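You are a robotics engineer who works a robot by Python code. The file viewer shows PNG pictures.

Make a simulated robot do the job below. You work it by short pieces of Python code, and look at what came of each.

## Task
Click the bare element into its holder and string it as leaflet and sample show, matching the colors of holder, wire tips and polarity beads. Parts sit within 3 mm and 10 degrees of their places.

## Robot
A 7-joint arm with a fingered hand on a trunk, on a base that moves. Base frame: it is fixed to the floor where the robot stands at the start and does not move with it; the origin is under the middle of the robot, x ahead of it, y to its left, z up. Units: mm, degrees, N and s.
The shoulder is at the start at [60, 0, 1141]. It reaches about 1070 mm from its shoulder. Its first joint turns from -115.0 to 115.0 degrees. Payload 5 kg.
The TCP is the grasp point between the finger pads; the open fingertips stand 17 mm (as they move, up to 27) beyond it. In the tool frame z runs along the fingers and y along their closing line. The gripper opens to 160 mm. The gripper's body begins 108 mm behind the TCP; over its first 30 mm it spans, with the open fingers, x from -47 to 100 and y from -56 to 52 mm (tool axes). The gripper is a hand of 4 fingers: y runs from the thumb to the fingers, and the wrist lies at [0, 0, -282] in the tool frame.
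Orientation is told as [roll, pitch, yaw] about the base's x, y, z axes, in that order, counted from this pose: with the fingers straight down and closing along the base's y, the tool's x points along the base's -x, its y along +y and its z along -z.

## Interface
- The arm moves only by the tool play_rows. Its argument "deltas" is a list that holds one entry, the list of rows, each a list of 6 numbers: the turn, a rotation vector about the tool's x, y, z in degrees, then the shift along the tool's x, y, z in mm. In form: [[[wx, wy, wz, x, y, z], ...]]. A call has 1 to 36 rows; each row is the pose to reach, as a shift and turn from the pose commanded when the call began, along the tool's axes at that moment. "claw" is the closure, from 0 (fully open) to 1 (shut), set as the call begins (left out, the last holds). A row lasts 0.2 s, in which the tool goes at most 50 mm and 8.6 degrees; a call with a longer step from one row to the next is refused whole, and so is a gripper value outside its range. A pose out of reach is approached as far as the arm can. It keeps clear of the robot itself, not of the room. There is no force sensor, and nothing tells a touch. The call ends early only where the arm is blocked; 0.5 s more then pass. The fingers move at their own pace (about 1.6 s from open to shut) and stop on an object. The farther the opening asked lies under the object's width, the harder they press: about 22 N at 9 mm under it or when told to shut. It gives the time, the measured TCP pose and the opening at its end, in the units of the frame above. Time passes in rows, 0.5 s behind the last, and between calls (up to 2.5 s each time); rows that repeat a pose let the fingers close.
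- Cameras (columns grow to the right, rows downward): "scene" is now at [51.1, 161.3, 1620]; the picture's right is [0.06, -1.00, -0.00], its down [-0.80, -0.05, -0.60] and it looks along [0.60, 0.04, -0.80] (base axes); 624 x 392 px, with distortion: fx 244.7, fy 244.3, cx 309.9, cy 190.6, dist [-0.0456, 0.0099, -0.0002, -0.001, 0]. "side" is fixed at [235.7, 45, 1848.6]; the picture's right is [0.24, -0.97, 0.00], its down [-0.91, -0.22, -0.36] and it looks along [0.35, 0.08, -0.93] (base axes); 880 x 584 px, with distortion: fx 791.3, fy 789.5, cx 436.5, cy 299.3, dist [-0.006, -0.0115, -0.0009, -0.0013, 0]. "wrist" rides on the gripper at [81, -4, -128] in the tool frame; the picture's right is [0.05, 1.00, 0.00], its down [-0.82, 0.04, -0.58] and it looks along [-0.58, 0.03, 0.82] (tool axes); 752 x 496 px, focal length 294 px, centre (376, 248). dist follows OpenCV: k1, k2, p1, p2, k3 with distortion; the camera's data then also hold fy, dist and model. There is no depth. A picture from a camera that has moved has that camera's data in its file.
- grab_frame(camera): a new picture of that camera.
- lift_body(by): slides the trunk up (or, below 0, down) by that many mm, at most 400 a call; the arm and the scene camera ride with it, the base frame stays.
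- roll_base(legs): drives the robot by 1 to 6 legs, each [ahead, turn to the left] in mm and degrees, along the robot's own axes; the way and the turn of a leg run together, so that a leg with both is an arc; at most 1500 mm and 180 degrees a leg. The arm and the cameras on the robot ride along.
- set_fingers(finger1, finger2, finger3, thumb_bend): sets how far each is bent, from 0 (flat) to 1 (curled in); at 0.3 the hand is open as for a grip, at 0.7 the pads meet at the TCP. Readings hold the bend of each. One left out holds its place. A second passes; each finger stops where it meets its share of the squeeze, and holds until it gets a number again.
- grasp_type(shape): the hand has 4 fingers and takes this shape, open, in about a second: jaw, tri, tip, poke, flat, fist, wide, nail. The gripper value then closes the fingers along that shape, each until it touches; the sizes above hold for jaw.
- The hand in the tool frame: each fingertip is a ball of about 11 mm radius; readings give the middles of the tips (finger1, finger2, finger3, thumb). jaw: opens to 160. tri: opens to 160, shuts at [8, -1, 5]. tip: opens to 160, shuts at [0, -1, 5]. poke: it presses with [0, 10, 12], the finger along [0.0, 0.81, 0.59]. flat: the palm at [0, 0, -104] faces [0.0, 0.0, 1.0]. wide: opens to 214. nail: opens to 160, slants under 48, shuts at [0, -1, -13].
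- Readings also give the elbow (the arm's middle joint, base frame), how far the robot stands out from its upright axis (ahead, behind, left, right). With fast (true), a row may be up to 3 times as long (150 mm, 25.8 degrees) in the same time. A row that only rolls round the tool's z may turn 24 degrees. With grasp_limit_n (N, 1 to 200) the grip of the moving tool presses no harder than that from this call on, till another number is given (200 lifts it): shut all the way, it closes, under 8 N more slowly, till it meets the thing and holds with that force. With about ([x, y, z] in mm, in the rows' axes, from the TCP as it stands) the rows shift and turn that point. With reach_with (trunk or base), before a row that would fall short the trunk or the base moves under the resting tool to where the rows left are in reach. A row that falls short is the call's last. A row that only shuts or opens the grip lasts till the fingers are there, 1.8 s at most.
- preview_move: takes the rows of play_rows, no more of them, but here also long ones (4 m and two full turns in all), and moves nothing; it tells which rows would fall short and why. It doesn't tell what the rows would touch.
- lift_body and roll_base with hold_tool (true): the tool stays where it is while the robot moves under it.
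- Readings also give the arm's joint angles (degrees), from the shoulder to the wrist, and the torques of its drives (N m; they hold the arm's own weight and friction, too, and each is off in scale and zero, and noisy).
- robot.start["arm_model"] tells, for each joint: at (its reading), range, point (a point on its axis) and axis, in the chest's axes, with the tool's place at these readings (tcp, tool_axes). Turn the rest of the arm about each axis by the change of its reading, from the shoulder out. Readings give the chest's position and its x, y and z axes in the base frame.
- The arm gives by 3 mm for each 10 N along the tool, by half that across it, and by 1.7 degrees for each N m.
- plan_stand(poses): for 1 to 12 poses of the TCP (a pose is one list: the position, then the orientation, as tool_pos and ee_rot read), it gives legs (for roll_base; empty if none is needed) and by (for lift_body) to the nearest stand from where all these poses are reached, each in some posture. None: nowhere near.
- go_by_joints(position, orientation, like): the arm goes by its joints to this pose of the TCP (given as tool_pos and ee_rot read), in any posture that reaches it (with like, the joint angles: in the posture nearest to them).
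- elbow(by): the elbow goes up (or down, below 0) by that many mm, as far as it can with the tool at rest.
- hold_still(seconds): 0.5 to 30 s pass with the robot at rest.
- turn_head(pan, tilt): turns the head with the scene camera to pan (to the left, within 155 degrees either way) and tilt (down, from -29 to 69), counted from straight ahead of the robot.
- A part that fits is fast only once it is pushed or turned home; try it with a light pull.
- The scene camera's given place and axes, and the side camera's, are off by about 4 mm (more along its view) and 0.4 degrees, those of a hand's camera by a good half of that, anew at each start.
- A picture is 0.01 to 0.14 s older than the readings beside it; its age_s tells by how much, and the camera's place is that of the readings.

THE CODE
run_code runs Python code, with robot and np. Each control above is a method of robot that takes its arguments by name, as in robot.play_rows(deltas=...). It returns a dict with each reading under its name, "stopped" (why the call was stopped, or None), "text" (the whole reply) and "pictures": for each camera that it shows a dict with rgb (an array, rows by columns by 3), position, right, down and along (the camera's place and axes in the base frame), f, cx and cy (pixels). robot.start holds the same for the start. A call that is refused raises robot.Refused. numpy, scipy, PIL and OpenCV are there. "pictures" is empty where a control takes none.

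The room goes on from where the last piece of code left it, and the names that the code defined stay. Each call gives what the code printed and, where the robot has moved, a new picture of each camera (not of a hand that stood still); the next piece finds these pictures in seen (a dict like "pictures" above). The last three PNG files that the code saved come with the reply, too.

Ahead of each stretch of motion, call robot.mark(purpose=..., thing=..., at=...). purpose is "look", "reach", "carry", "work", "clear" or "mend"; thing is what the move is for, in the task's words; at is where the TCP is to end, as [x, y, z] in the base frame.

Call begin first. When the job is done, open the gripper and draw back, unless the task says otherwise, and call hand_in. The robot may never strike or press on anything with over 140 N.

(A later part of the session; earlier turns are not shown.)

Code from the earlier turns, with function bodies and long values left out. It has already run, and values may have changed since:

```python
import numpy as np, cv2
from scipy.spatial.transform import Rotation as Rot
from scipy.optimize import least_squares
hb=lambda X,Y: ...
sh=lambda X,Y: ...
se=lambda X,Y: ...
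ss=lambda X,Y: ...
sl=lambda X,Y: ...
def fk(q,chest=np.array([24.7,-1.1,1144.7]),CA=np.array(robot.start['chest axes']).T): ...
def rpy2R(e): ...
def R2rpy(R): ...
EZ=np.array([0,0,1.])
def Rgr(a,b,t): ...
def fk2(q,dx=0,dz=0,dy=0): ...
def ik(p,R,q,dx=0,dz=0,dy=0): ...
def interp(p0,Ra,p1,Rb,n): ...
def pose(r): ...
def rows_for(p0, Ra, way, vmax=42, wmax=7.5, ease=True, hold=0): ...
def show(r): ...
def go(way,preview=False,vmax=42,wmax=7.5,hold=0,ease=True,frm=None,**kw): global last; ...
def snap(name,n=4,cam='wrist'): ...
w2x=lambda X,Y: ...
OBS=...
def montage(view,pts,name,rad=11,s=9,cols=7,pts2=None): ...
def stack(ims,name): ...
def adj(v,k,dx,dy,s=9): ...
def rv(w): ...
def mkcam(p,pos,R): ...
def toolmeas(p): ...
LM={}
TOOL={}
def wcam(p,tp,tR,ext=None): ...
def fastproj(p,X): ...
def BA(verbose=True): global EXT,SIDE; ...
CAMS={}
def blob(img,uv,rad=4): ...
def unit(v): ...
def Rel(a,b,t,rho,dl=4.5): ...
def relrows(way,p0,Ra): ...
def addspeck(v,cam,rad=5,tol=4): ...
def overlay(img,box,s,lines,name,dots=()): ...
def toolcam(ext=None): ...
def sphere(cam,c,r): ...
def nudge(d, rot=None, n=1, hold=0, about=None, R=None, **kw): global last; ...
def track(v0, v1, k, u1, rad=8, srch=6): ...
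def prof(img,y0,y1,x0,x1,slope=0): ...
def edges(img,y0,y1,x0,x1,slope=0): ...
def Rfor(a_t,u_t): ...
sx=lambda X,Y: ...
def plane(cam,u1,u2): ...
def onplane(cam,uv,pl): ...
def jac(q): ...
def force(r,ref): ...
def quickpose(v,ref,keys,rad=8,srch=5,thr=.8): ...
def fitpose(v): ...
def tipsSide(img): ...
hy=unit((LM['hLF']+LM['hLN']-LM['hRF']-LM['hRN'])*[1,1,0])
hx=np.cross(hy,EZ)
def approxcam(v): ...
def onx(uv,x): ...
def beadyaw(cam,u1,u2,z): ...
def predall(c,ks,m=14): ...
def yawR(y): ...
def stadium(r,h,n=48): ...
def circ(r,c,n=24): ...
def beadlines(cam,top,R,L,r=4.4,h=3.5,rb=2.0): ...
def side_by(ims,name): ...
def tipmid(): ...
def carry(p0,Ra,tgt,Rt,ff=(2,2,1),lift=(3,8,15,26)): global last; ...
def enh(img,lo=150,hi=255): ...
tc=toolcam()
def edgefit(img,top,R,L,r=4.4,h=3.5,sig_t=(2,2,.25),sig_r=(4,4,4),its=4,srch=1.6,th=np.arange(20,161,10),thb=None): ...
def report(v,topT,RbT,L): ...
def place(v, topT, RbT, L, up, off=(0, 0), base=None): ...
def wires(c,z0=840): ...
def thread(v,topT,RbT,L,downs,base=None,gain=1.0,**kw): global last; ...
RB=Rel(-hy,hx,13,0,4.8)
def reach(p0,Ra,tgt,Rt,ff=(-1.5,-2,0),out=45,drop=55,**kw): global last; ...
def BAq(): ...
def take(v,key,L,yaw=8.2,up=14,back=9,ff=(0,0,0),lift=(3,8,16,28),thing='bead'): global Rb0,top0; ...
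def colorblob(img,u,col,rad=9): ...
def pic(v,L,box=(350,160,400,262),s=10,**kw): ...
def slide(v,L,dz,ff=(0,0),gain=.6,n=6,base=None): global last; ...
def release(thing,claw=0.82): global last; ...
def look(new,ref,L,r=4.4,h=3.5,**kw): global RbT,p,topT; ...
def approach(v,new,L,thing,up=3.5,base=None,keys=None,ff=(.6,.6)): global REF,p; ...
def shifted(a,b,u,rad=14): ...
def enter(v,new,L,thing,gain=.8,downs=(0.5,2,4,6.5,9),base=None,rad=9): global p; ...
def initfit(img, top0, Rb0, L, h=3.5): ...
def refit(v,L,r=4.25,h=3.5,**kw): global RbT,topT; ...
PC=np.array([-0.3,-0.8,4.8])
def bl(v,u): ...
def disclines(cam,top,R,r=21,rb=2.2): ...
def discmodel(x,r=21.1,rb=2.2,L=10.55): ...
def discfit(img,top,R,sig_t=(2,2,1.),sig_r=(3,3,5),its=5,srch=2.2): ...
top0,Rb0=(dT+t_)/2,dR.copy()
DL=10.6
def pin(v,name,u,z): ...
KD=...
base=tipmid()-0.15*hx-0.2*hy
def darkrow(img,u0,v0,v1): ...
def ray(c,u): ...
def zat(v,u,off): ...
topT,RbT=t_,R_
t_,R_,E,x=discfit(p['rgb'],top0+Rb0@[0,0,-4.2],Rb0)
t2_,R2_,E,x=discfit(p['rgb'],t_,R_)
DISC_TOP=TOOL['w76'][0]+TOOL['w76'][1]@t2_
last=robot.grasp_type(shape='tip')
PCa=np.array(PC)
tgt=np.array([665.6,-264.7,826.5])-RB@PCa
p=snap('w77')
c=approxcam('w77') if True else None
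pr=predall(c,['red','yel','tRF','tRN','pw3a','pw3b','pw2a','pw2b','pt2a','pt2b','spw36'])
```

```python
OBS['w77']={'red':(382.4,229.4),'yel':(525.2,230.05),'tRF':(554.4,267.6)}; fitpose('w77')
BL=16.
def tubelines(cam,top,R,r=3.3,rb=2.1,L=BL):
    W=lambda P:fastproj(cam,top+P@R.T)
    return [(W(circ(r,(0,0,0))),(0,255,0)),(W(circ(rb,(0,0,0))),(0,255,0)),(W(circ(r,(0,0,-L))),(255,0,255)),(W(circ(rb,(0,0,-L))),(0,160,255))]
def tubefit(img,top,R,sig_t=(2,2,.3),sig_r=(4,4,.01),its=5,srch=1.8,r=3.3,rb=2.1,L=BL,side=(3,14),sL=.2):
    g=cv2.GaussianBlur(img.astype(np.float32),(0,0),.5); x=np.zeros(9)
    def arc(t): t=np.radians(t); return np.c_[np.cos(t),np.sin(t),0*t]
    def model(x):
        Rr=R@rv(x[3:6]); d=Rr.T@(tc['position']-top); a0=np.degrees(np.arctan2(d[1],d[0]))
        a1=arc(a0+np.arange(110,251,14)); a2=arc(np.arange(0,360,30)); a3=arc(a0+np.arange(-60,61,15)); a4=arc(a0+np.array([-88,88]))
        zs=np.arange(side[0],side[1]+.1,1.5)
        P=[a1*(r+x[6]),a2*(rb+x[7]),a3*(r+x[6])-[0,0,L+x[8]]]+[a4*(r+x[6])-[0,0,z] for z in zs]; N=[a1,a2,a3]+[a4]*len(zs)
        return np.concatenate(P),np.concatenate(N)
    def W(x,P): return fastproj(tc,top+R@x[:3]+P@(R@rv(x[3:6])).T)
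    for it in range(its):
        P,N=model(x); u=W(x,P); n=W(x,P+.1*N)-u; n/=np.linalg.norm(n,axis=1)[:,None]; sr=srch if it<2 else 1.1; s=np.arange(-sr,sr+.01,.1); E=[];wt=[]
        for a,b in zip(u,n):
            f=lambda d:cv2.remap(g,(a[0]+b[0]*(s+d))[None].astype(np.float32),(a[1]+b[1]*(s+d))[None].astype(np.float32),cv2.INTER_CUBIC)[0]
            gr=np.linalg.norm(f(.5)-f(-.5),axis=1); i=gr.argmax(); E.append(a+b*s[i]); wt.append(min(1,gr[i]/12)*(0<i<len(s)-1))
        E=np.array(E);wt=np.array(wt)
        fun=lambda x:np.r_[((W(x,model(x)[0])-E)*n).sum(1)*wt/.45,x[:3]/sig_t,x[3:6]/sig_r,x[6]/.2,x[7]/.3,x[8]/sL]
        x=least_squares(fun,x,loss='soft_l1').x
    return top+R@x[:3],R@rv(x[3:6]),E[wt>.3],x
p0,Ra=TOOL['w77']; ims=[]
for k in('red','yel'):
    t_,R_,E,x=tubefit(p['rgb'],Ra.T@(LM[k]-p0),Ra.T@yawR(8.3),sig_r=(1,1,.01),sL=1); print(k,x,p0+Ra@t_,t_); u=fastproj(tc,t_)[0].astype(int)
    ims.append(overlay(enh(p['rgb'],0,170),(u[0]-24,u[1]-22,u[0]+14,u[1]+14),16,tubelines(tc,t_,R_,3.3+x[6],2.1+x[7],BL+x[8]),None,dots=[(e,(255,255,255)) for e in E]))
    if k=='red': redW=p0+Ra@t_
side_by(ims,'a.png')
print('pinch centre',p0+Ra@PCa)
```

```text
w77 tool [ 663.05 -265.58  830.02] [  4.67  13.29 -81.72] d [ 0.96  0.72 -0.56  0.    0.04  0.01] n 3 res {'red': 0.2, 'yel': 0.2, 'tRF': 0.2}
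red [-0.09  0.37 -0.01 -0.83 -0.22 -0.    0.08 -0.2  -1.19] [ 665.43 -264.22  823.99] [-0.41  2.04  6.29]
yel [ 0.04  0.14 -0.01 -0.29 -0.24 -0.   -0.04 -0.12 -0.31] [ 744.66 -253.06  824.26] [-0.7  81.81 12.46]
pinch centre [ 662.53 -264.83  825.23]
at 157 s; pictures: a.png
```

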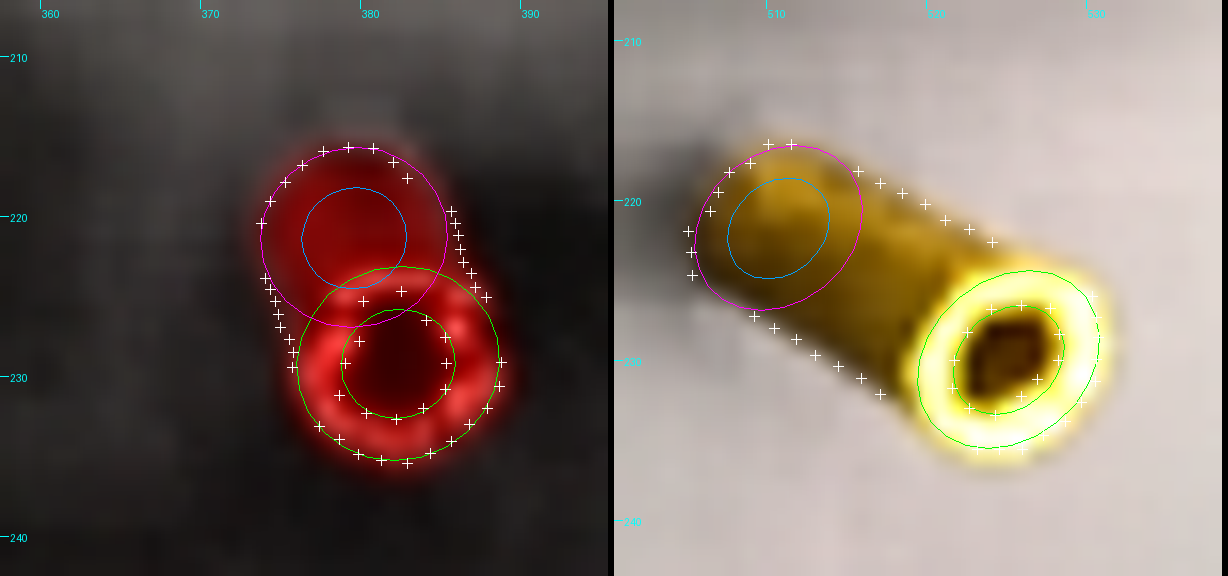

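```python
REF=last; redW=np.array([665.45,-264.25,824.1])
goal=np.array([redW[0],redW[1],821.0]); d=goal-(p0+Ra@PCa); print(d)
robot.mark(purpose="reach",thing="red polarity bead",at=[float(a) for a in p0+d])
rows=[[0,0,0,*map(float,Ra.T@(d*s))] for s in ([.7,.7,.35],[1,1,.8],[1,1,1])]
last=robot.play_rows(deltas=[rows],claw=0.89); show(last); print('F',force(last,REF))
p=snap('w78'); quickpose('w78','w77',['red','yel','tRF'],rad=7,srch=5,thr=.7); p0,Ra=TOOL['w78']
t_,R_,E,x=tubefit(p['rgb'],Ra.T@(redW-p0),Ra.T@yawR(8.3),sig_r=(1,1,.01)); print(x,'top in tool',t_,'pinch-bead',p0+Ra@PCa-(p0+Ra@t_))
side_by([overlay(enh(p['rgb'],0,170),(345,205,415,255),14,tubelines(tc,t_,R_),None,dots=[(fastproj(tc,PCa)[0],(0,255,255))])],'a.png')
```

```text
[ 2.92  0.58 -4.23]
t 158.2 pos [667.5, -264.3, 826.8] rot [4.5, 13.3, -81.6] grip 15.2 stopped None
   q [16.1, 44.4, -28.8, 106.2, 29.4, 58.1, -96.6] tau [1.9, -19.04, -5.54, -5.13, 0.47, 0.38, -0.02]
   tips [[30.0, 116.3, -7.8], [0.5, 9.8, 2.9], [-30.0, 116.2, -7.7], [0.0, -15.4, 1.9]] [0.09, 0.71, 0.09, 0.66]
F [-0.16 -0.14  1.3 ]
w78 tool [ 668.06 -265.36  827.56] [  4.63  13.28 -81.72] d [ 0.59 -0.15  0.29  0.    0.01 -0.02] n 2 res {'yel': 0.2, 'tRF': 0.2}
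[ 0.92 -0.28  0.01 -1.02  2.08 -0.    0.19  0.29 -0.01] top in tool [ 0.37 -1.8   3.5 ] pinch-bead [ 1.14 -0.21 -1.34]
at 158 s; pictures: scene, wrist, side, a.png
```

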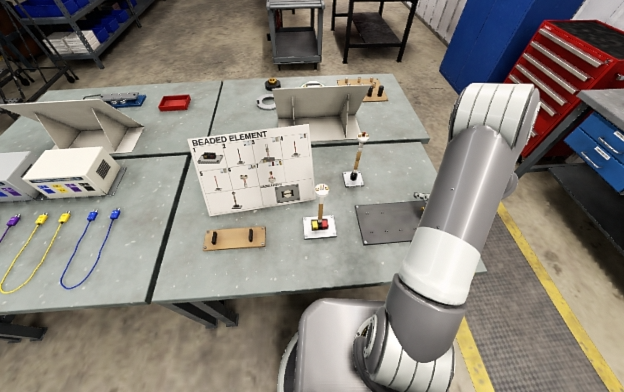

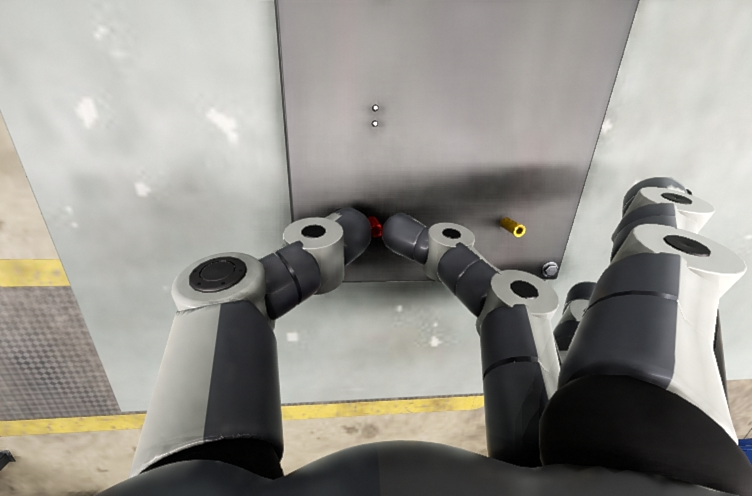

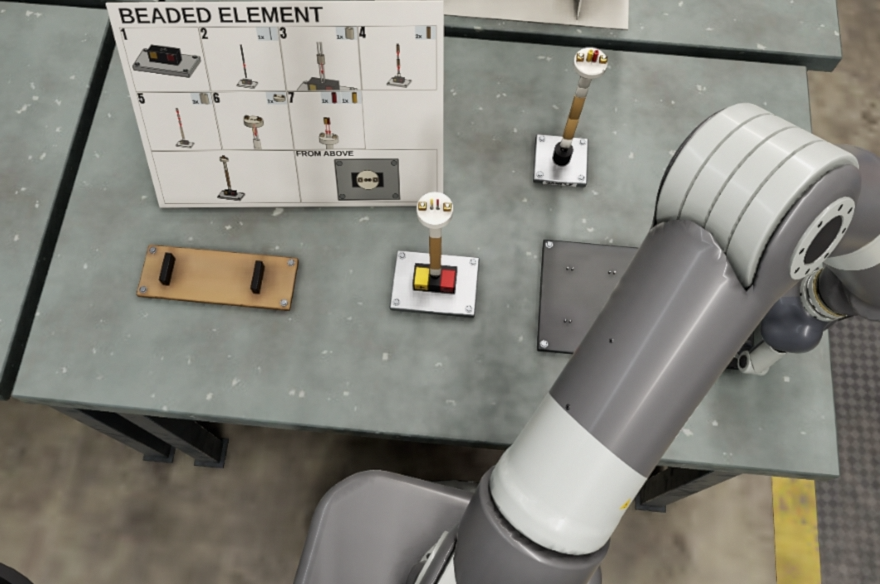

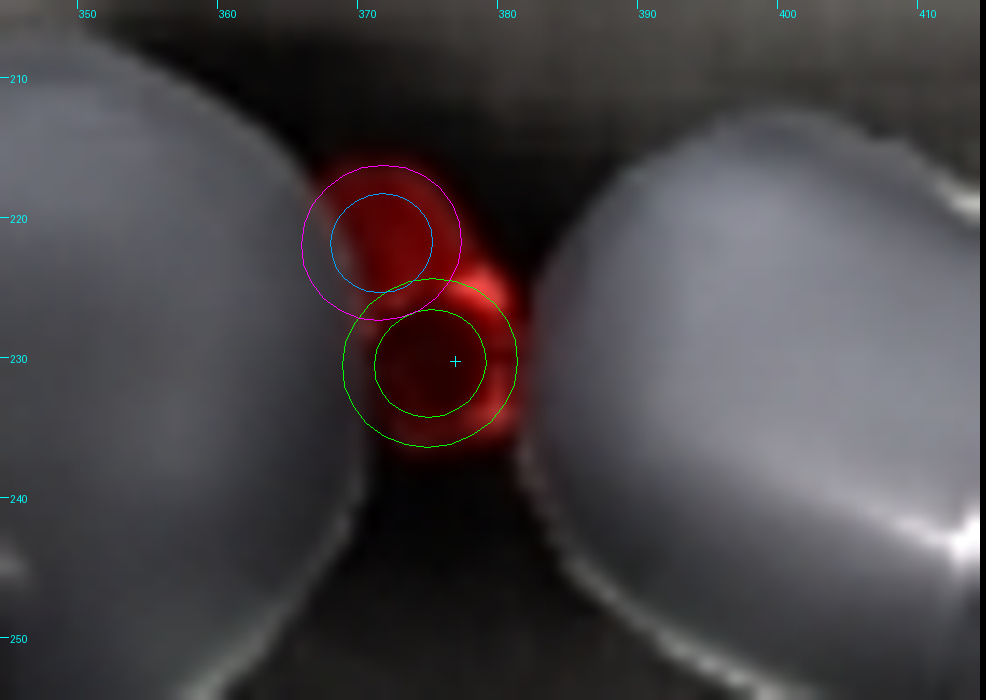

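```python
last=robot.hold_still(seconds=0.5); show(last); print('F',force(last,REF))
p=snap('w79'); quickpose('w79','w78',['yel','tRF'],rad=7,srch=5,thr=.7); p0,Ra=TOOL['w79']
t_,R_,E,x=tubefit(p['rgb'],t_,R_,side=(7,14)); print(x,'top in tool',t_,p0+Ra@t_)
ft=np.array(last['fingertips'])
side_by([overlay(enh(p['rgb'],0,170),(325,195,435,265),11,tubelines(tc,t_,R_),None,dots=[(u,(0,255,255)) for u in fastproj(tc,ft[[1,3]])])],'a.png')
```

```text
t 158.8 pos [668.5, -265.3, 830.0] rot [4.7, 13.2, -81.7] grip 16.3 stopped None
   q [16.0, 44.2, -28.8, 106.1, 29.3, 58.2, -96.5] tau [1.64, -16.58, -6.38, -3.28, -0.79, 0.12, 0.02]
   tips [[29.4, 124.5, -15.6], [-0.4, 19.7, 6.6], [-30.3, 124.3, -14.2], [-0.7, -19.0, 3.6]] [0.01, 0.65, 0.01, 0.66]
F [4.09 0.31 3.58]
w79 tool [ 669.47 -265.02  829.53] [  4.74  13.3  -81.72] d [ 0.92 -0.13  0.25  0.01  0.01 -0.01] n 2 res {'yel': 0.3, 'tRF': 0.2}
[-1.92  0.42 -0.01  4.17  0.58 -0.   -0.47  0.54 -0.  ] top in tool [ 0.79 -3.72  3.39] [ 665.85 -263.91  826.13]
at 159 s; pictures: scene, wrist, side, a.png
```

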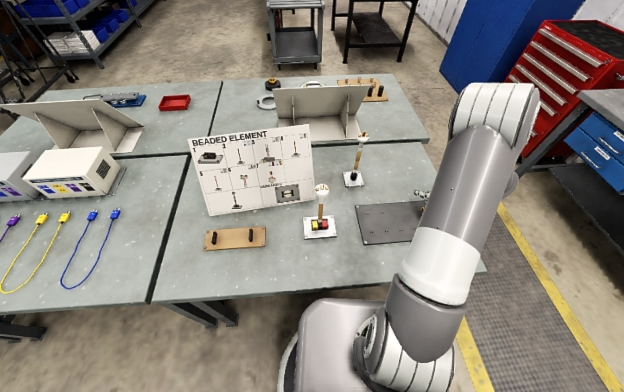

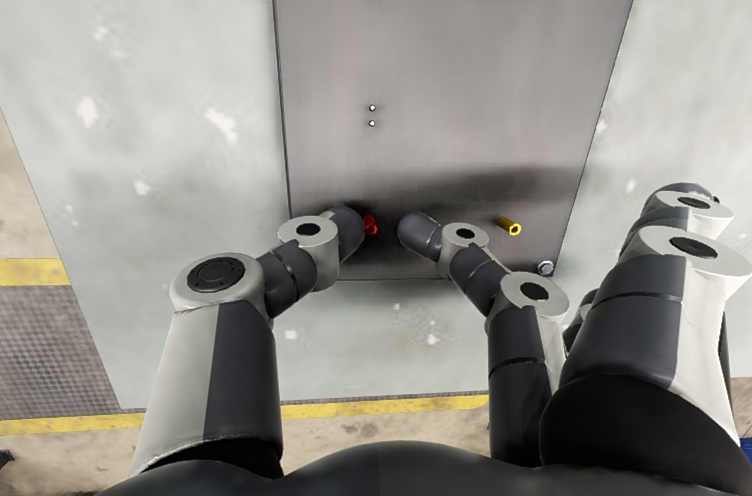

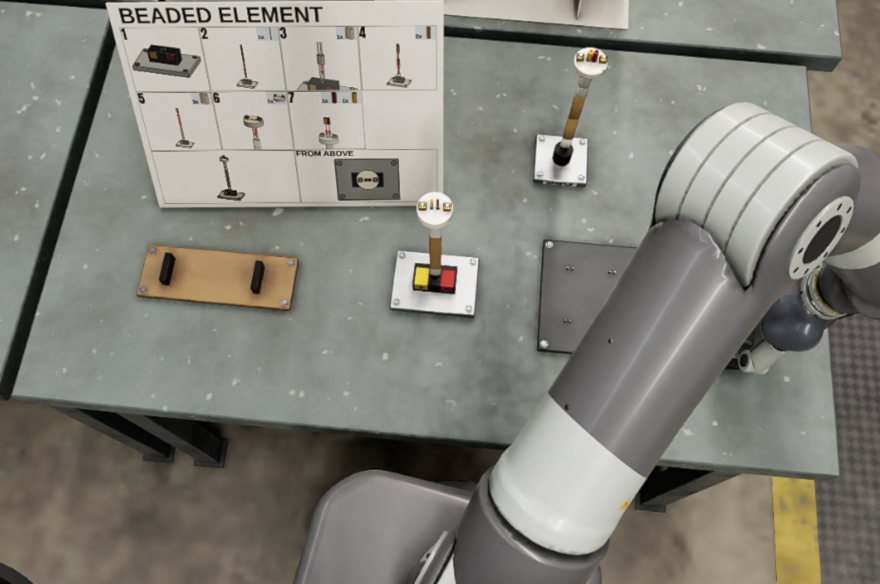

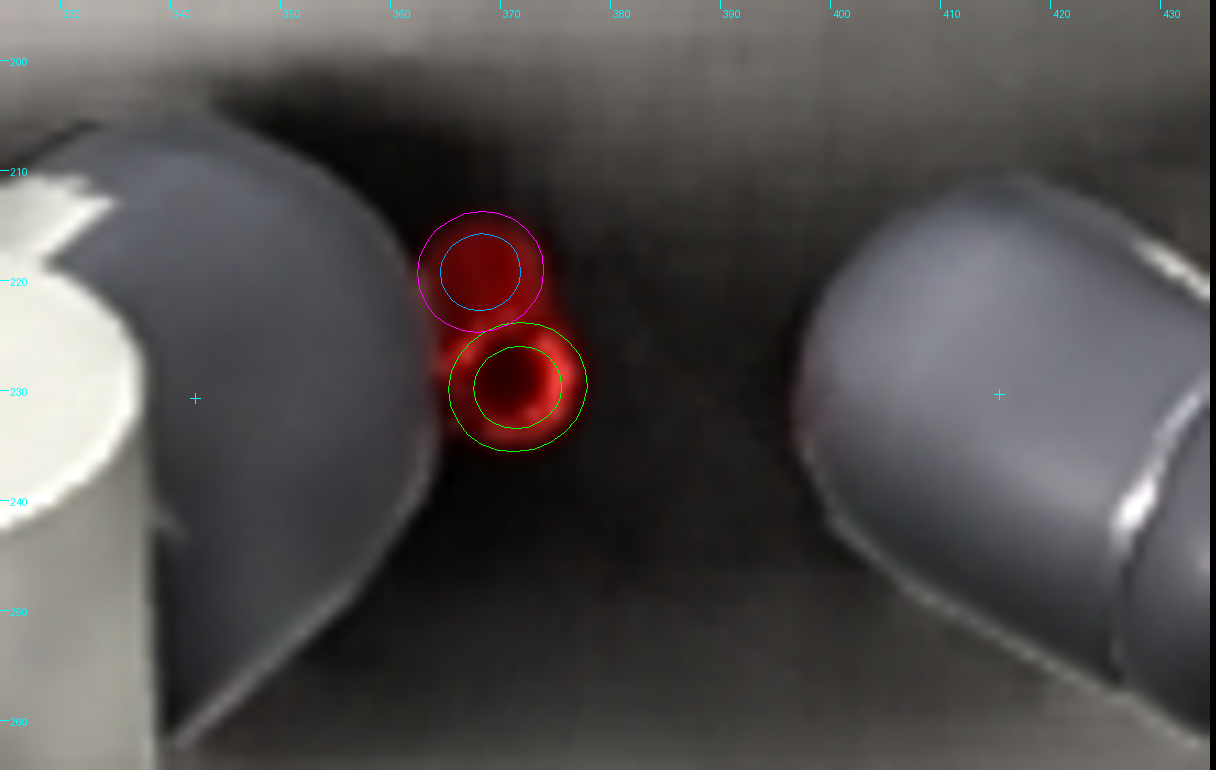

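```python
RN4=Rel(-hy,hx,0,0,4.0); print(R2rpy(RN4))
PCN=np.array([-0.3,-0.8,-13.3])
tgt=np.array([redW[0],redW[1],861.])-RN4@PCN; print(tgt)
robot.mark(purpose="mend",thing="red polarity bead",at=[float(a) for a in tgt])
pc=np.array([666.0,-265.0,825.8])  # where the arm is told to be
w=np.degrees(Rot.from_matrix(Ra.T@RN4).as_rotvec()); d=tgt-pc
rows=[[float(a) for a in np.r_[w*sw,Ra.T@(d*[sw,sw,sz])]] for sw,sz in ((0,.25),(.3,.6),(.7,.88),(1,1))]
last=robot.play_rows(deltas=[rows],claw=0.78); show(last)
last=robot.grasp_type(shape='nail'); show(last)
p=snap('w80'); c=approxcam('w80')
pr=predall(c,['red','yel','tRF','tRN','pw3a','pw3b','spw36']); print(pr)
montage('w80',pr,'a.png')
```

```text
[  4.     0.   -81.74]
[ 667.11 -263.71  847.79]
t 160.3 pos [669.7, -264.9, 848.8] rot [3.9, 0.0, -81.9] grip 34.7 stopped None
   q [3.7, 38.7, -35.5, 114.6, 32.3, 42.5, -87.6] tau [0.75, -17.18, -7.08, -6.12, 0.43, -0.23, 0.02]
   tips [[29.4, 124.5, -15.6], [-0.2, 28.5, 7.5], [-30.3, 124.3, -14.2], [0.6, -30.8, 4.2]] [0.01, 0.61, 0.01, 0.61]
t 161.2 pos [670.0, -264.8, 848.6] rot [3.8, 0.0, -81.8] grip 160.1 stopped None
   q [3.7, 38.8, -35.5, 114.5, 32.3, 42.6, -87.6] tau [1.0, -16.86, -7.2, -6.56, 0.26, 0.01, -0.04]
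   tips [[29.4, 124.5, -15.6], [0.7, 90.2, 6.8], [-30.3, 124.3, -14.2], [0.7, -89.9, 5.8]] [0.01, 0.3, 0.01, 0.31]
{'red': array([368.1, 212.1]), 'yel': array([501.27, 214.11]), 'tRF': array([528.45, 242.79]), 'tRN': array([311.84, 241.18]), 'spw36': array([224.51, 105.63])}
at 161 s; pictures: scene, wrist, side, a.png
```

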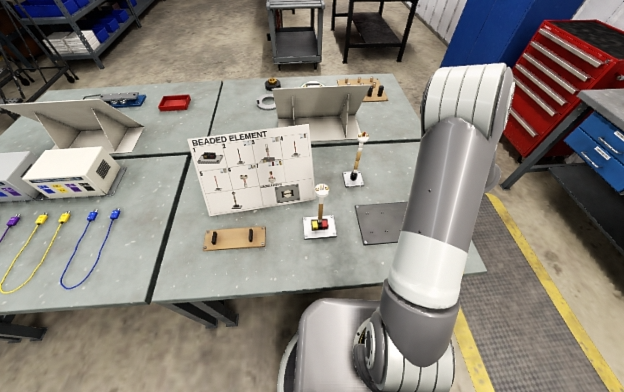

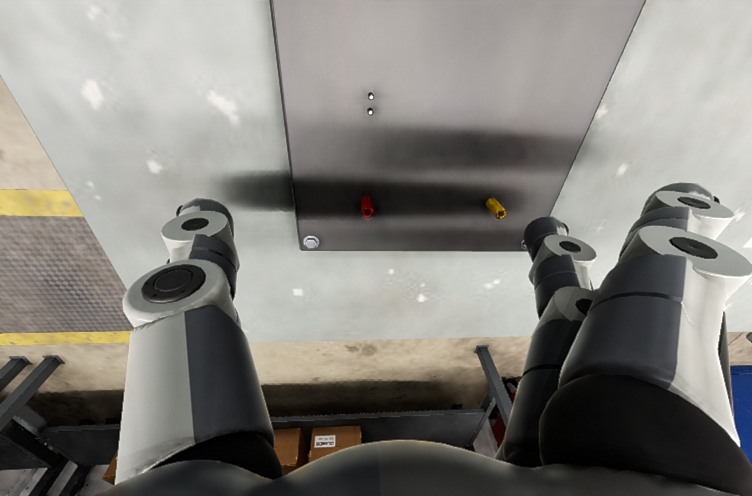

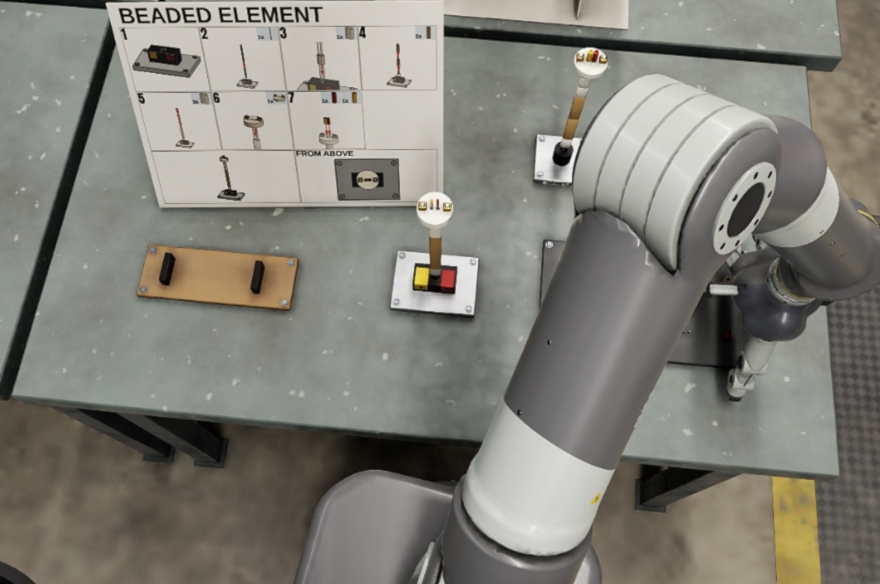

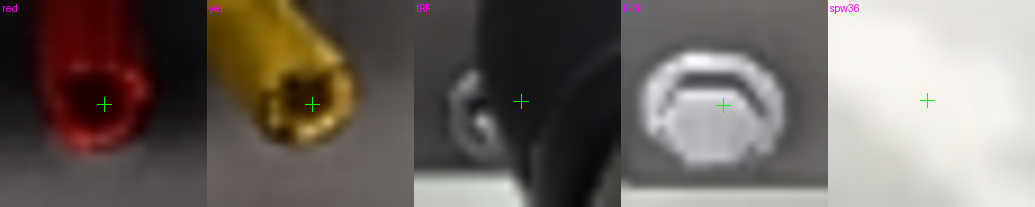

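```python
OBS['w80']={'yel':(500.9,213.9),'tRN':(310.7,241.5)}; fitpose('w80'); p0,Ra=TOOL['w80']
t_,R_,E,x=tubefit(p['rgb'],Ra.T@(redW-p0),Ra.T@yawR(8.3),sig_r=(1.5,1.5,.01),sL=.5); redW=p0+Ra@t_; print(x,redW,(Ra@R_)[:,2])
def bright(img,u,r=3):
    x,y=int(round(u[0])),int(round(u[1])); g=img[y-r:y+r+1,x-r:x+r+1].astype(float).mean(2); w=np.clip(g-(g.max()+np.median(g))/2,0,None); yy,xx=np.mgrid[y-r:y+r+1,x-r:x+r+1]
    return ((w*xx).sum()/w.sum(),(w*yy).sum()/w.sum())
KT=['yel','tRN',pin('w80','pw4a',bright(p['rgb'],(370.7,96.5)),814.6),pin('w80','pw4b',bright(p['rgb'],(370.2,112)),814.6),pin('w80','sq1',bright(p['rgb'],(298,292),5),800.8),pin('w80','sq2',bright(p['rgb'],(421,298),5),800.8)]
print(LM['pw4a'],LM['pw4b'])
goal=np.array([redW[0],redW[1],826.5]); d=goal-(p0+Ra@PCN); print(d)
robot.mark(purpose="reach",thing="red polarity bead",at=[float(a) for a in p0+d])
rows=[[0,0,0,*map(float,Ra.T@(d*[min(1,3*s),min(1,3*s),s]))] for s in (.01,.03,.08,.16,.28,.42,.57,.72,.86,.96,1)]
last=robot.play_rows(deltas=[rows],claw=0.87); show(last); REF=last
p=snap('w81'); quickpose('w81','w80',KT,rad=5,srch=5,thr=.7); p0,Ra=TOOL['w81']
t_,R_,E,x=tubefit(p['rgb'],Ra.T@(redW-p0),Ra.T@yawR(8.3),sig_r=(1,1,.01)); print(x,'top in tool',t_,'pinch-bead',p0+Ra@PCN-(p0+Ra@t_))
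ft=np.array(last['fingertips'])
side_by([overlay(enh(p['rgb'],0,170),(320,205,440,280),10,tubelines(tc,t_,R_),None,dots=[(u,(0,255,255)) for u in fastproj(tc,np.r_[ft[[1,3]],[PCN]])])],'a.png')
```

```text
w80 tool [ 670.46 -263.91  847.48] [  3.82  -0.05 -81.83] d [ 0.61 -0.2  -0.53  0.01 -0.02 -0.03] n 2 res {'yel': 0.2, 'tRN': 0.2}
[-0.05  0.19 -0.01 -1.56  0.13  0.   -0.04 -0.1  -0.08] [ 665.37 -264.07  824.09] [-0.    0.03  1.  ]
[ 657.5  -206.77  814.6 ] [ 658.38 -213.6   814.6 ]
[ -3.46   0.36 -34.2 ]
t 166.4 pos [667.2, -264.1, 812.8] rot [3.8, 0.0, -81.8] grip 20.7 stopped None
   q [6.9, 42.1, -31.6, 114.5, 36.8, 38.3, -89.6] tau [0.87, -18.38, -6.91, -5.3, 0.07, 0.03, 0.02]
   tips [[29.4, 124.5, -15.6], [-0.3, 20.7, -12.3], [-30.3, 124.5, -14.0], [1.2, -22.4, -14.0]] [0.01, 0.7, 0.02, 0.56]
w81 tool [ 667.67 -264.4   812.73] [  3.78  -0.04 -81.84] d [ 0.33 -0.57  0.39 -0.01 -0.   -0.05] n 4 res {'pw4a': 0.3, 'pw4b': 0.2, 'sq1': 0.0, 'sq2': 0.1}
[ 0.14 -0.22 -0.01 -2.51 -0.57  0.    0.12 -0.18 -0.07] top in tool [  0.42  -1.34 -11.46] pinch-bead [ 0.51 -0.65  1.87]
at 166 s; pictures: scene, wrist, side, a.png
```

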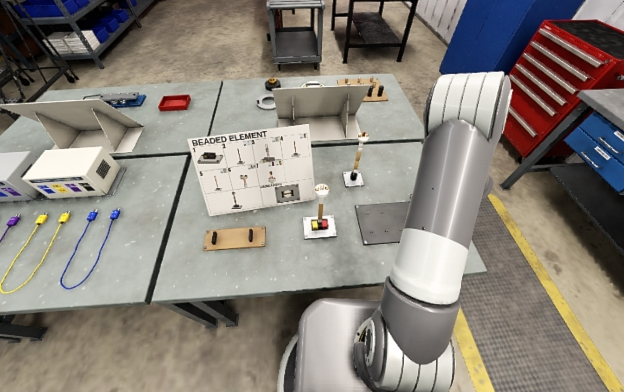

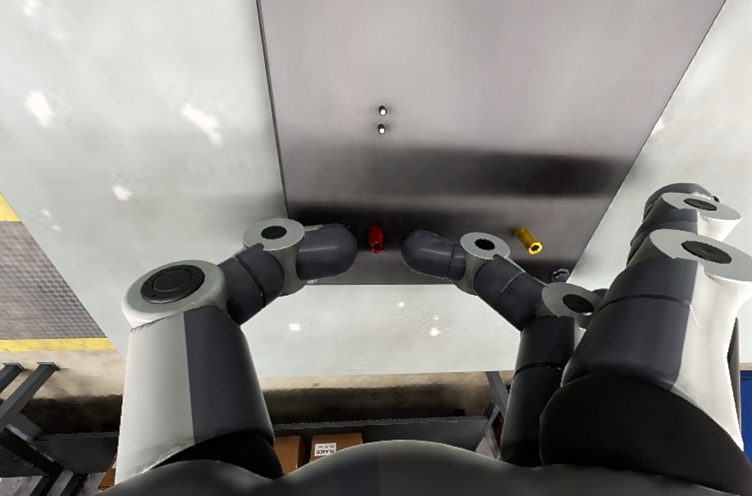

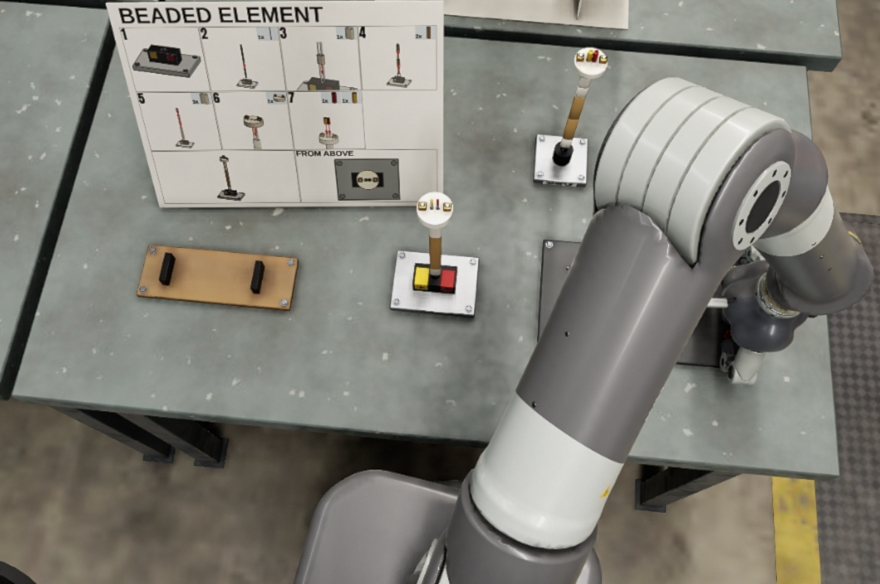

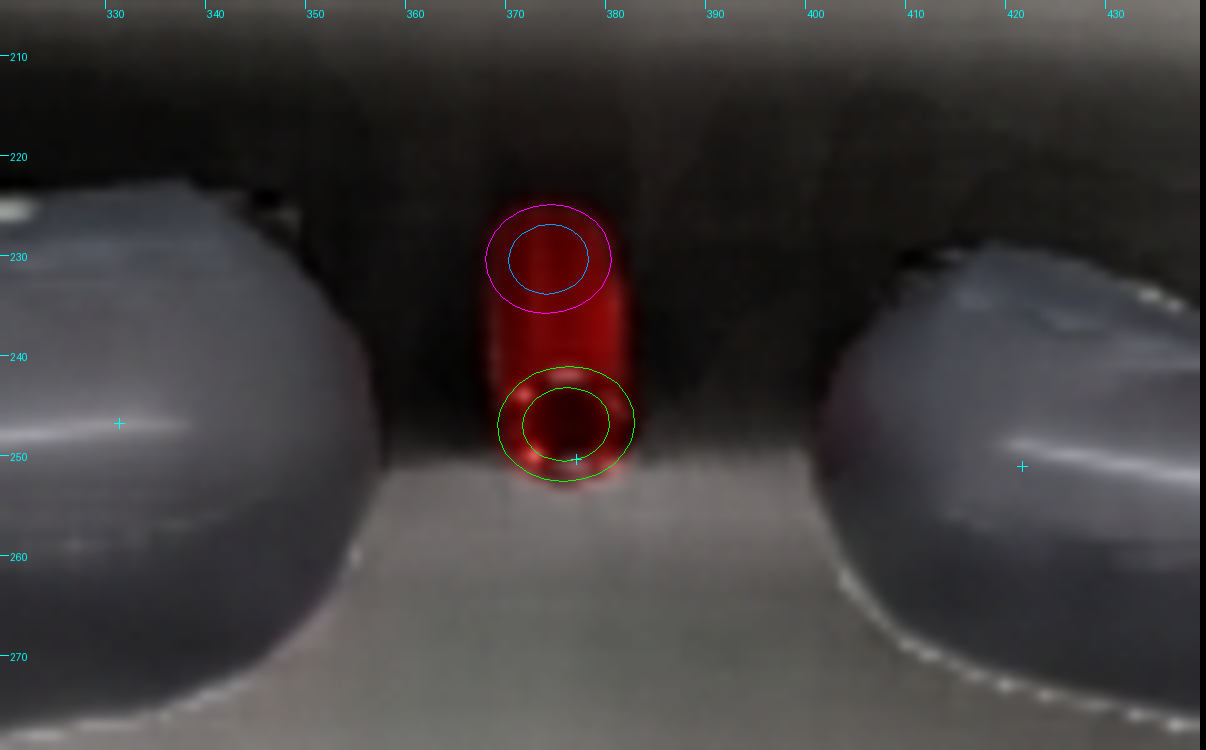

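```python
redW=p0+Ra@t_
d=-1.2*hx+0.6*hy-4.8*EZ
robot.mark(purpose="reach",thing="red polarity bead",at=[float(a) for a in p0+d])
nudge(d,n=2,R=Ra); print('F',force(last,REF))
p=snap('w82'); quickpose('w82','w81',KT,rad=5,srch=5,thr=.7); p0,Ra=TOOL['w82']
t_,R_,E,x=tubefit(p['rgb'],Ra.T@(redW-p0),Ra.T@yawR(8.3),sig_r=(1,1,.01)); e=p0+Ra@(PCN+[0,.9,0])-(p0+Ra@t_); print(x,'top in tool',t_,'pinch-bead',e@hx,e@hy,e[2])
ims=[overlay(enh(p['rgb'],0,170),(335,210,425,280),8,tubelines(tc,t_,R_),None)]
if abs(e@hx)<1.3 and abs(e@hy)<1.0 and e[2]<-2.2:
    last=robot.play_rows(deltas=[[[0,0,0,0,0,0]]],claw=1,grasp_limit_n=4); show(last); print('F',force(last,REF))
    p=snap('w83'); quickpose('w83','w82',KT,rad=5,srch=5,thr=.7)
    t2_,R2_,E,x=tubefit(p['rgb'],t_,R_,side=(9,14)); print(x,t2_)
    ims.append(overlay(enh(p['rgb'],0,170),(335,210,425,280),8,tubelines(tc,t2_,R2_),None))
side_by(ims,'a.png')
```

```text
t 167.1 pos [664.6, -264.4, 809.4] rot [3.8, 0.0, -81.8] grip 20.7 stopped None
   q [7.3, 42.3, -31.1, 114.8, 37.4, 37.5, -90.0] tau [1.91, -18.1, -6.5, -5.77, 0.44, -0.11, 0.03]
   tips [[29.4, 124.5, -15.6], [-0.3, 20.7, -12.3], [-30.3, 124.5, -14.0], [1.2, -22.4, -14.0]] [0.01, 0.7, 0.02, 0.56]
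F [-1.55  0.62  2.02]
w82 tool [ 665.59 -263.97  808.6 ] [  3.8    0.   -81.82] d [ 0.66 -0.31 -0.37  0.01 -0.    0.01] n 4 res {'pw4a': 0.3, 'pw4b': 0.3, 'sq1': 0.1, 'sq2': 0.0}
[ 0.04 -0.07 -0.03 -2.38 -0.33  0.    0.07 -0.06 -0.11] top in tool [ -0.36   0.97 -15.42] pinch-bead -0.7241494997816282 0.060144535715047014 -2.170775534340237
at 167 s; pictures: scene, wrist, side, a.png
```

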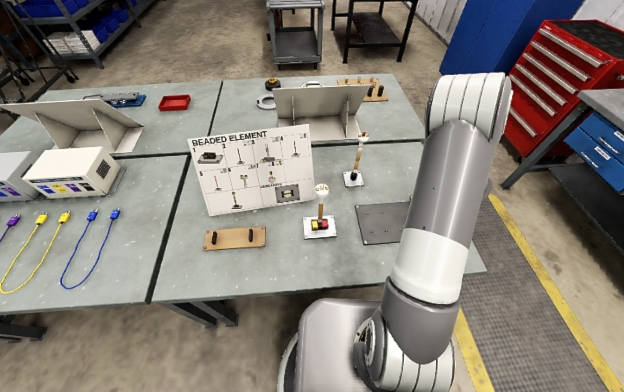

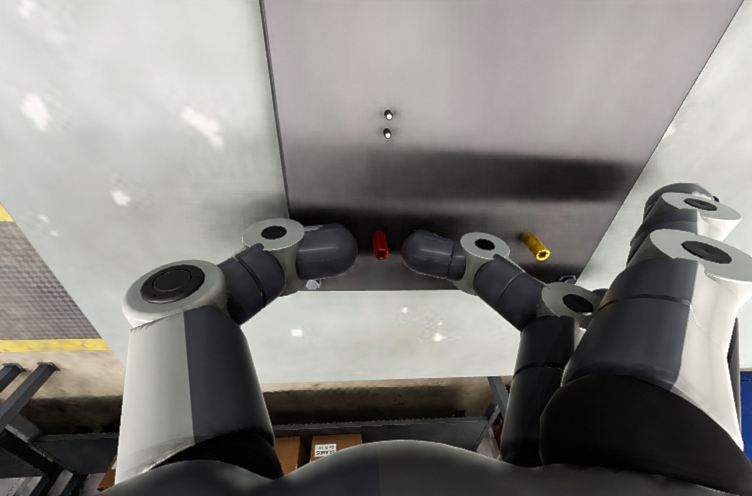

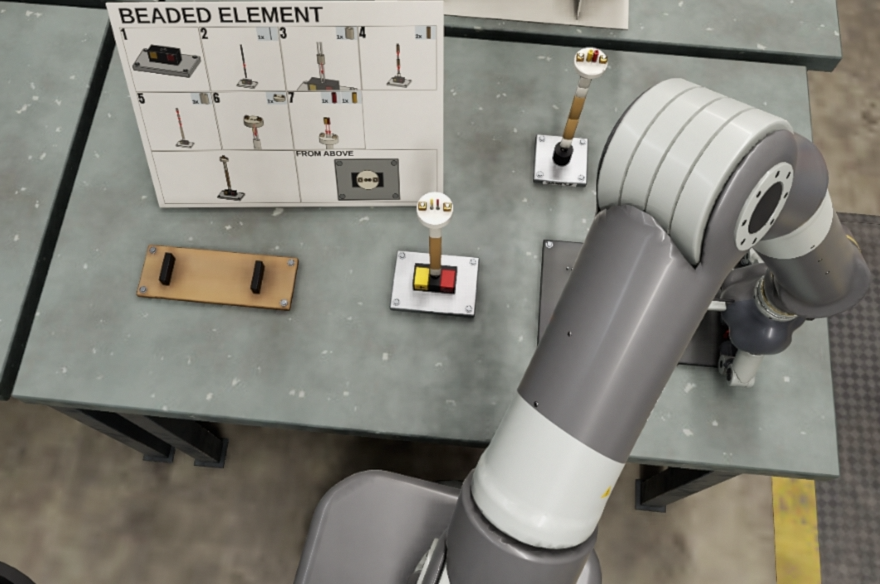

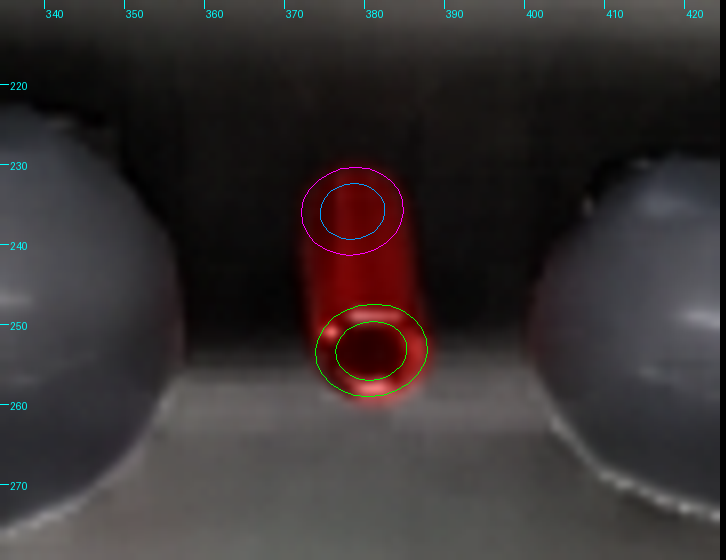

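```python
nudge(0.3*hx-1.4*EZ,n=1,hold=4,claw=1,grasp_limit_n=4,R=Ra); print('F',force(last,REF))
p=snap('w83'); quickpose('w83','w82',KT,rad=5,srch=5,thr=.7); p0,Ra=TOOL['w83']
t2_,R2_,E,x=tubefit(p['rgb'],Ra.T@(redW-p0),Ra.T@yawR(8.3),side=(9,14)); print(x,t2_)
ft=np.array(last['fingertips'])
side_by([overlay(enh(p['rgb'],0,170),(345,215,415,275),10,tubelines(tc,t2_,R2_),None,dots=[(u,(0,255,255)) for u in fastproj(tc,ft[[1,3]])]),overlay(enh(p['rgb'],0,130),(345,215,415,275),10,[],None)],'a.png')
```

```text
t 168.6 pos [665.3, -264.2, 806.7] rot [3.8, 0.0, -81.8] grip 3.0 stopped None
   q [7.4, 42.5, -30.9, 114.8, 37.6, 37.4, -90.0] tau [1.98, -18.49, -6.88, -4.96, 0.02, 0.0, 0.05]
   tips [[30.0, 115.5, -8.3], [-0.3, 10.2, -12.1], [-28.9, 115.3, -8.1], [-0.6, -15.1, -13.8]] [0.09, 0.74, 0.09, 0.86]
F [ 0.76  0.28 -0.41]
w83 tool [ 666.13 -263.67  807.19] [  3.85  -0.03 -81.83] d [ 0.7  -0.2   0.09 -0.    0.02 -0.01] n 4 res {'pw4a': 0.2, 'pw4b': 0.2, 'sq1': 0.1, 'sq2': 0.1}
[-0.69 -0.01 -0.01 -0.28 -0.82 -0.   -0.67  0.25 -0.01] [ -0.52  -0.22 -16.93]
at 169 s; pictures: scene, wrist, side, a.png
```

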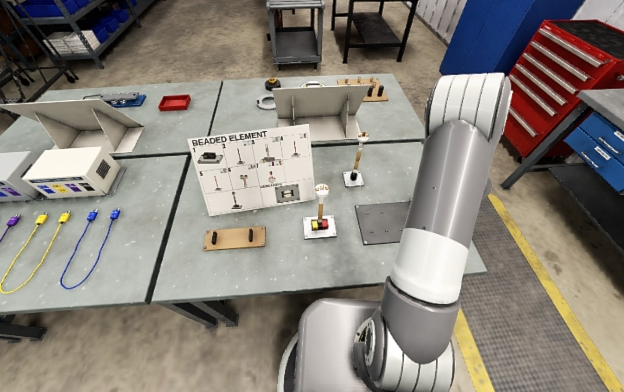

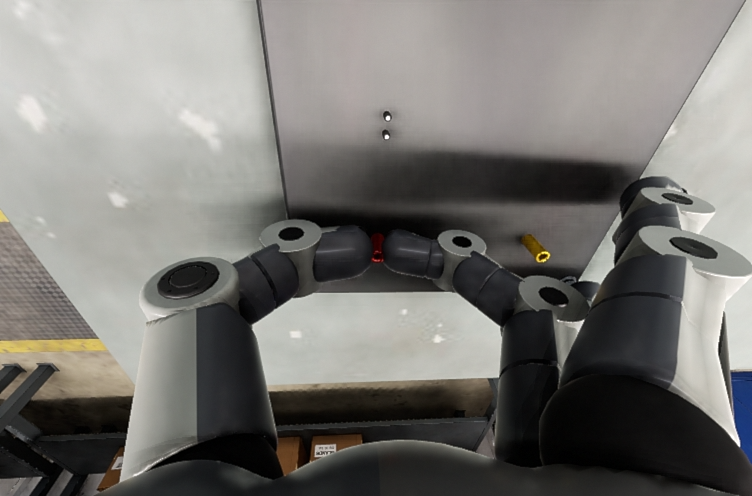

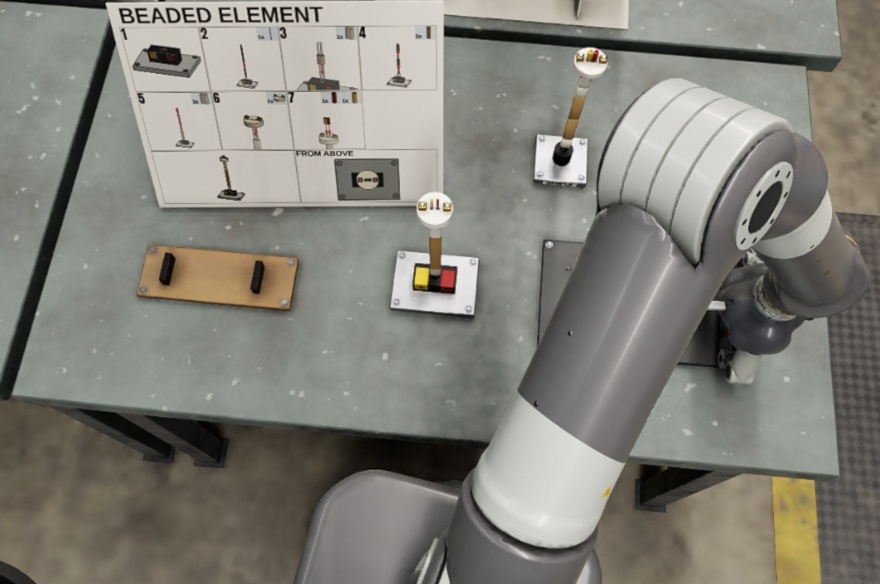

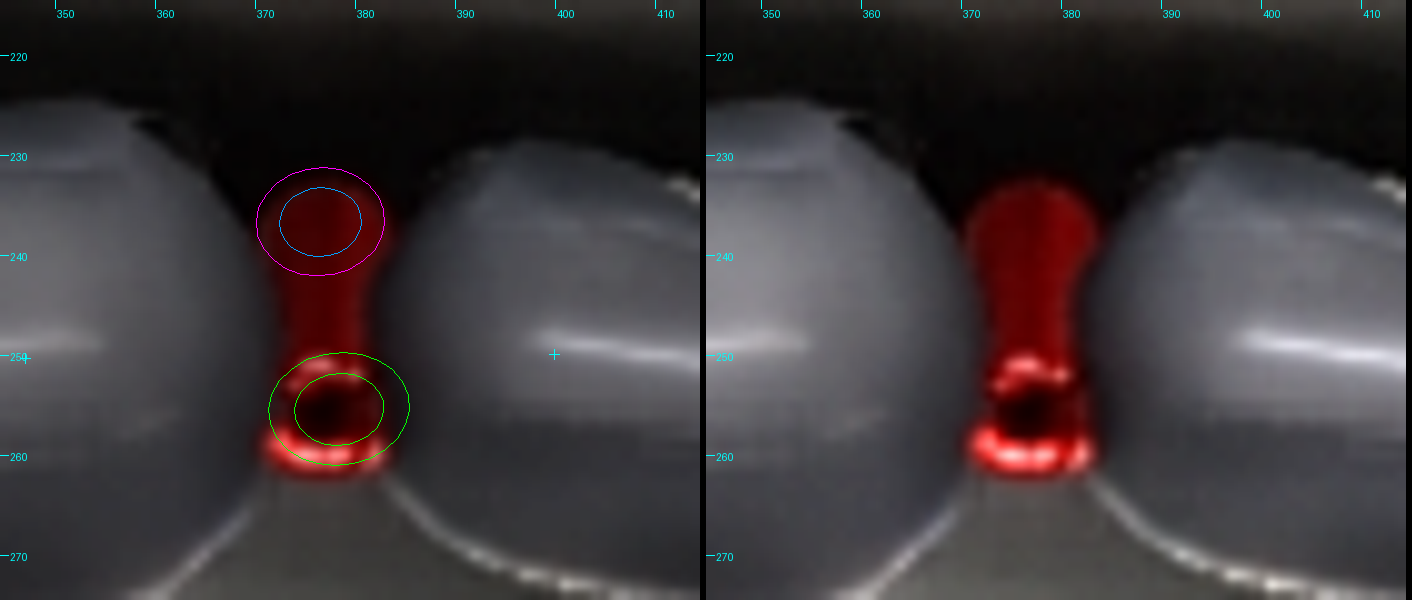

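```python
def pinchfit(img,top,R,col,sig_t=(2,2,.4),sig_r=(6,6,.01),its=5,srch=1.8,r=3.3,rb=2.0,L=BL):
    f_=img.astype(np.float32); ch=(f_[...,0]-f_[...,2]) if col=='y' else (f_[...,0]-f_[...,1])
    g=cv2.GaussianBlur(np.dstack([ch,f_[...,0]*.5]),(0,0),.5); x=np.zeros(8)
    def arc(t): t=np.radians(t); return np.c_[np.cos(t),np.sin(t),0*t]
    def model(x):
        Rr=R@rv(x[3:6]); d=Rr.T@(tc['position']-top); a0=np.degrees(np.arctan2(d[1],d[0]))
        a1=arc(a0+np.arange(130,231,10)); a2=arc(a0+np.r_[-40,-20,0,20,40,135,150,165,180,195,210,225]); a3=arc(a0+np.arange(-70,71,10))
        return np.r_[a1*(r+x[6]),a2*(rb+x[7]),a3*(r+x[6])-[0,0,L]],np.r_[a1,a2,a3]
    def W(x,P): return fastproj(tc,top+R@x[:3]+P@(R@rv(x[3:6])).T)
    for it in range(its):
        P,N=model(x); u=W(x,P); n=W(x,P+.1*N)-u; n/=np.linalg.norm(n,axis=1)[:,None]; sr=srch if it<2 else 1.1; s=np.arange(-sr,sr+.01,.1); E=[];wt=[]
        for a,b in zip(u,n):
            f=lambda d:cv2.remap(g,(a[0]+b[0]*(s+d))[None].astype(np.float32),(a[1]+b[1]*(s+d))[None].astype(np.float32),cv2.INTER_CUBIC)[0]
            gr=np.linalg.norm(f(.5)-f(-.5),axis=1); i=gr.argmax(); E.append(a+b*s[i]); wt.append(min(1,gr[i]/10)*(0<i<len(s)-1))
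        E=np.array(E);wt=np.array(wt)
        fun=lambda x:np.r_[((W(x,model(x)[0])-E)*n).sum(1)*wt/.45,x[:3]/sig_t,x[3:6]/sig_r,x[6]/.1,x[7]/.2]
        x=least_squares(fun,x,loss='soft_l1').x
    return top+R@x[:3],R@rv(x[3:6]),E[wt>.3],x
top0,Rb0,E,x=pinchfit(p['rgb'],t2_+[0,-.7,0],R2_@rv(np.array([0,-3.,0])),'r'); print(x,top0,(Ra@Rb0)[:,2]@np.c_[hx,hy]*57.3)
side_by([overlay(enh(p['rgb'],0,130),(360,222,395,270),16,tubelines(tc,top0,Rb0),None,dots=[(e,(255,255,255)) for e in E])],'a.png')
```

```text
[ 0.23 -0.33 -0.01 -2.06  0.15 -0.    0.   -0.3 ] [ -0.85  -0.69 -16.92] [-3.67  2.33]
at 169 s; pictures: a.png
```

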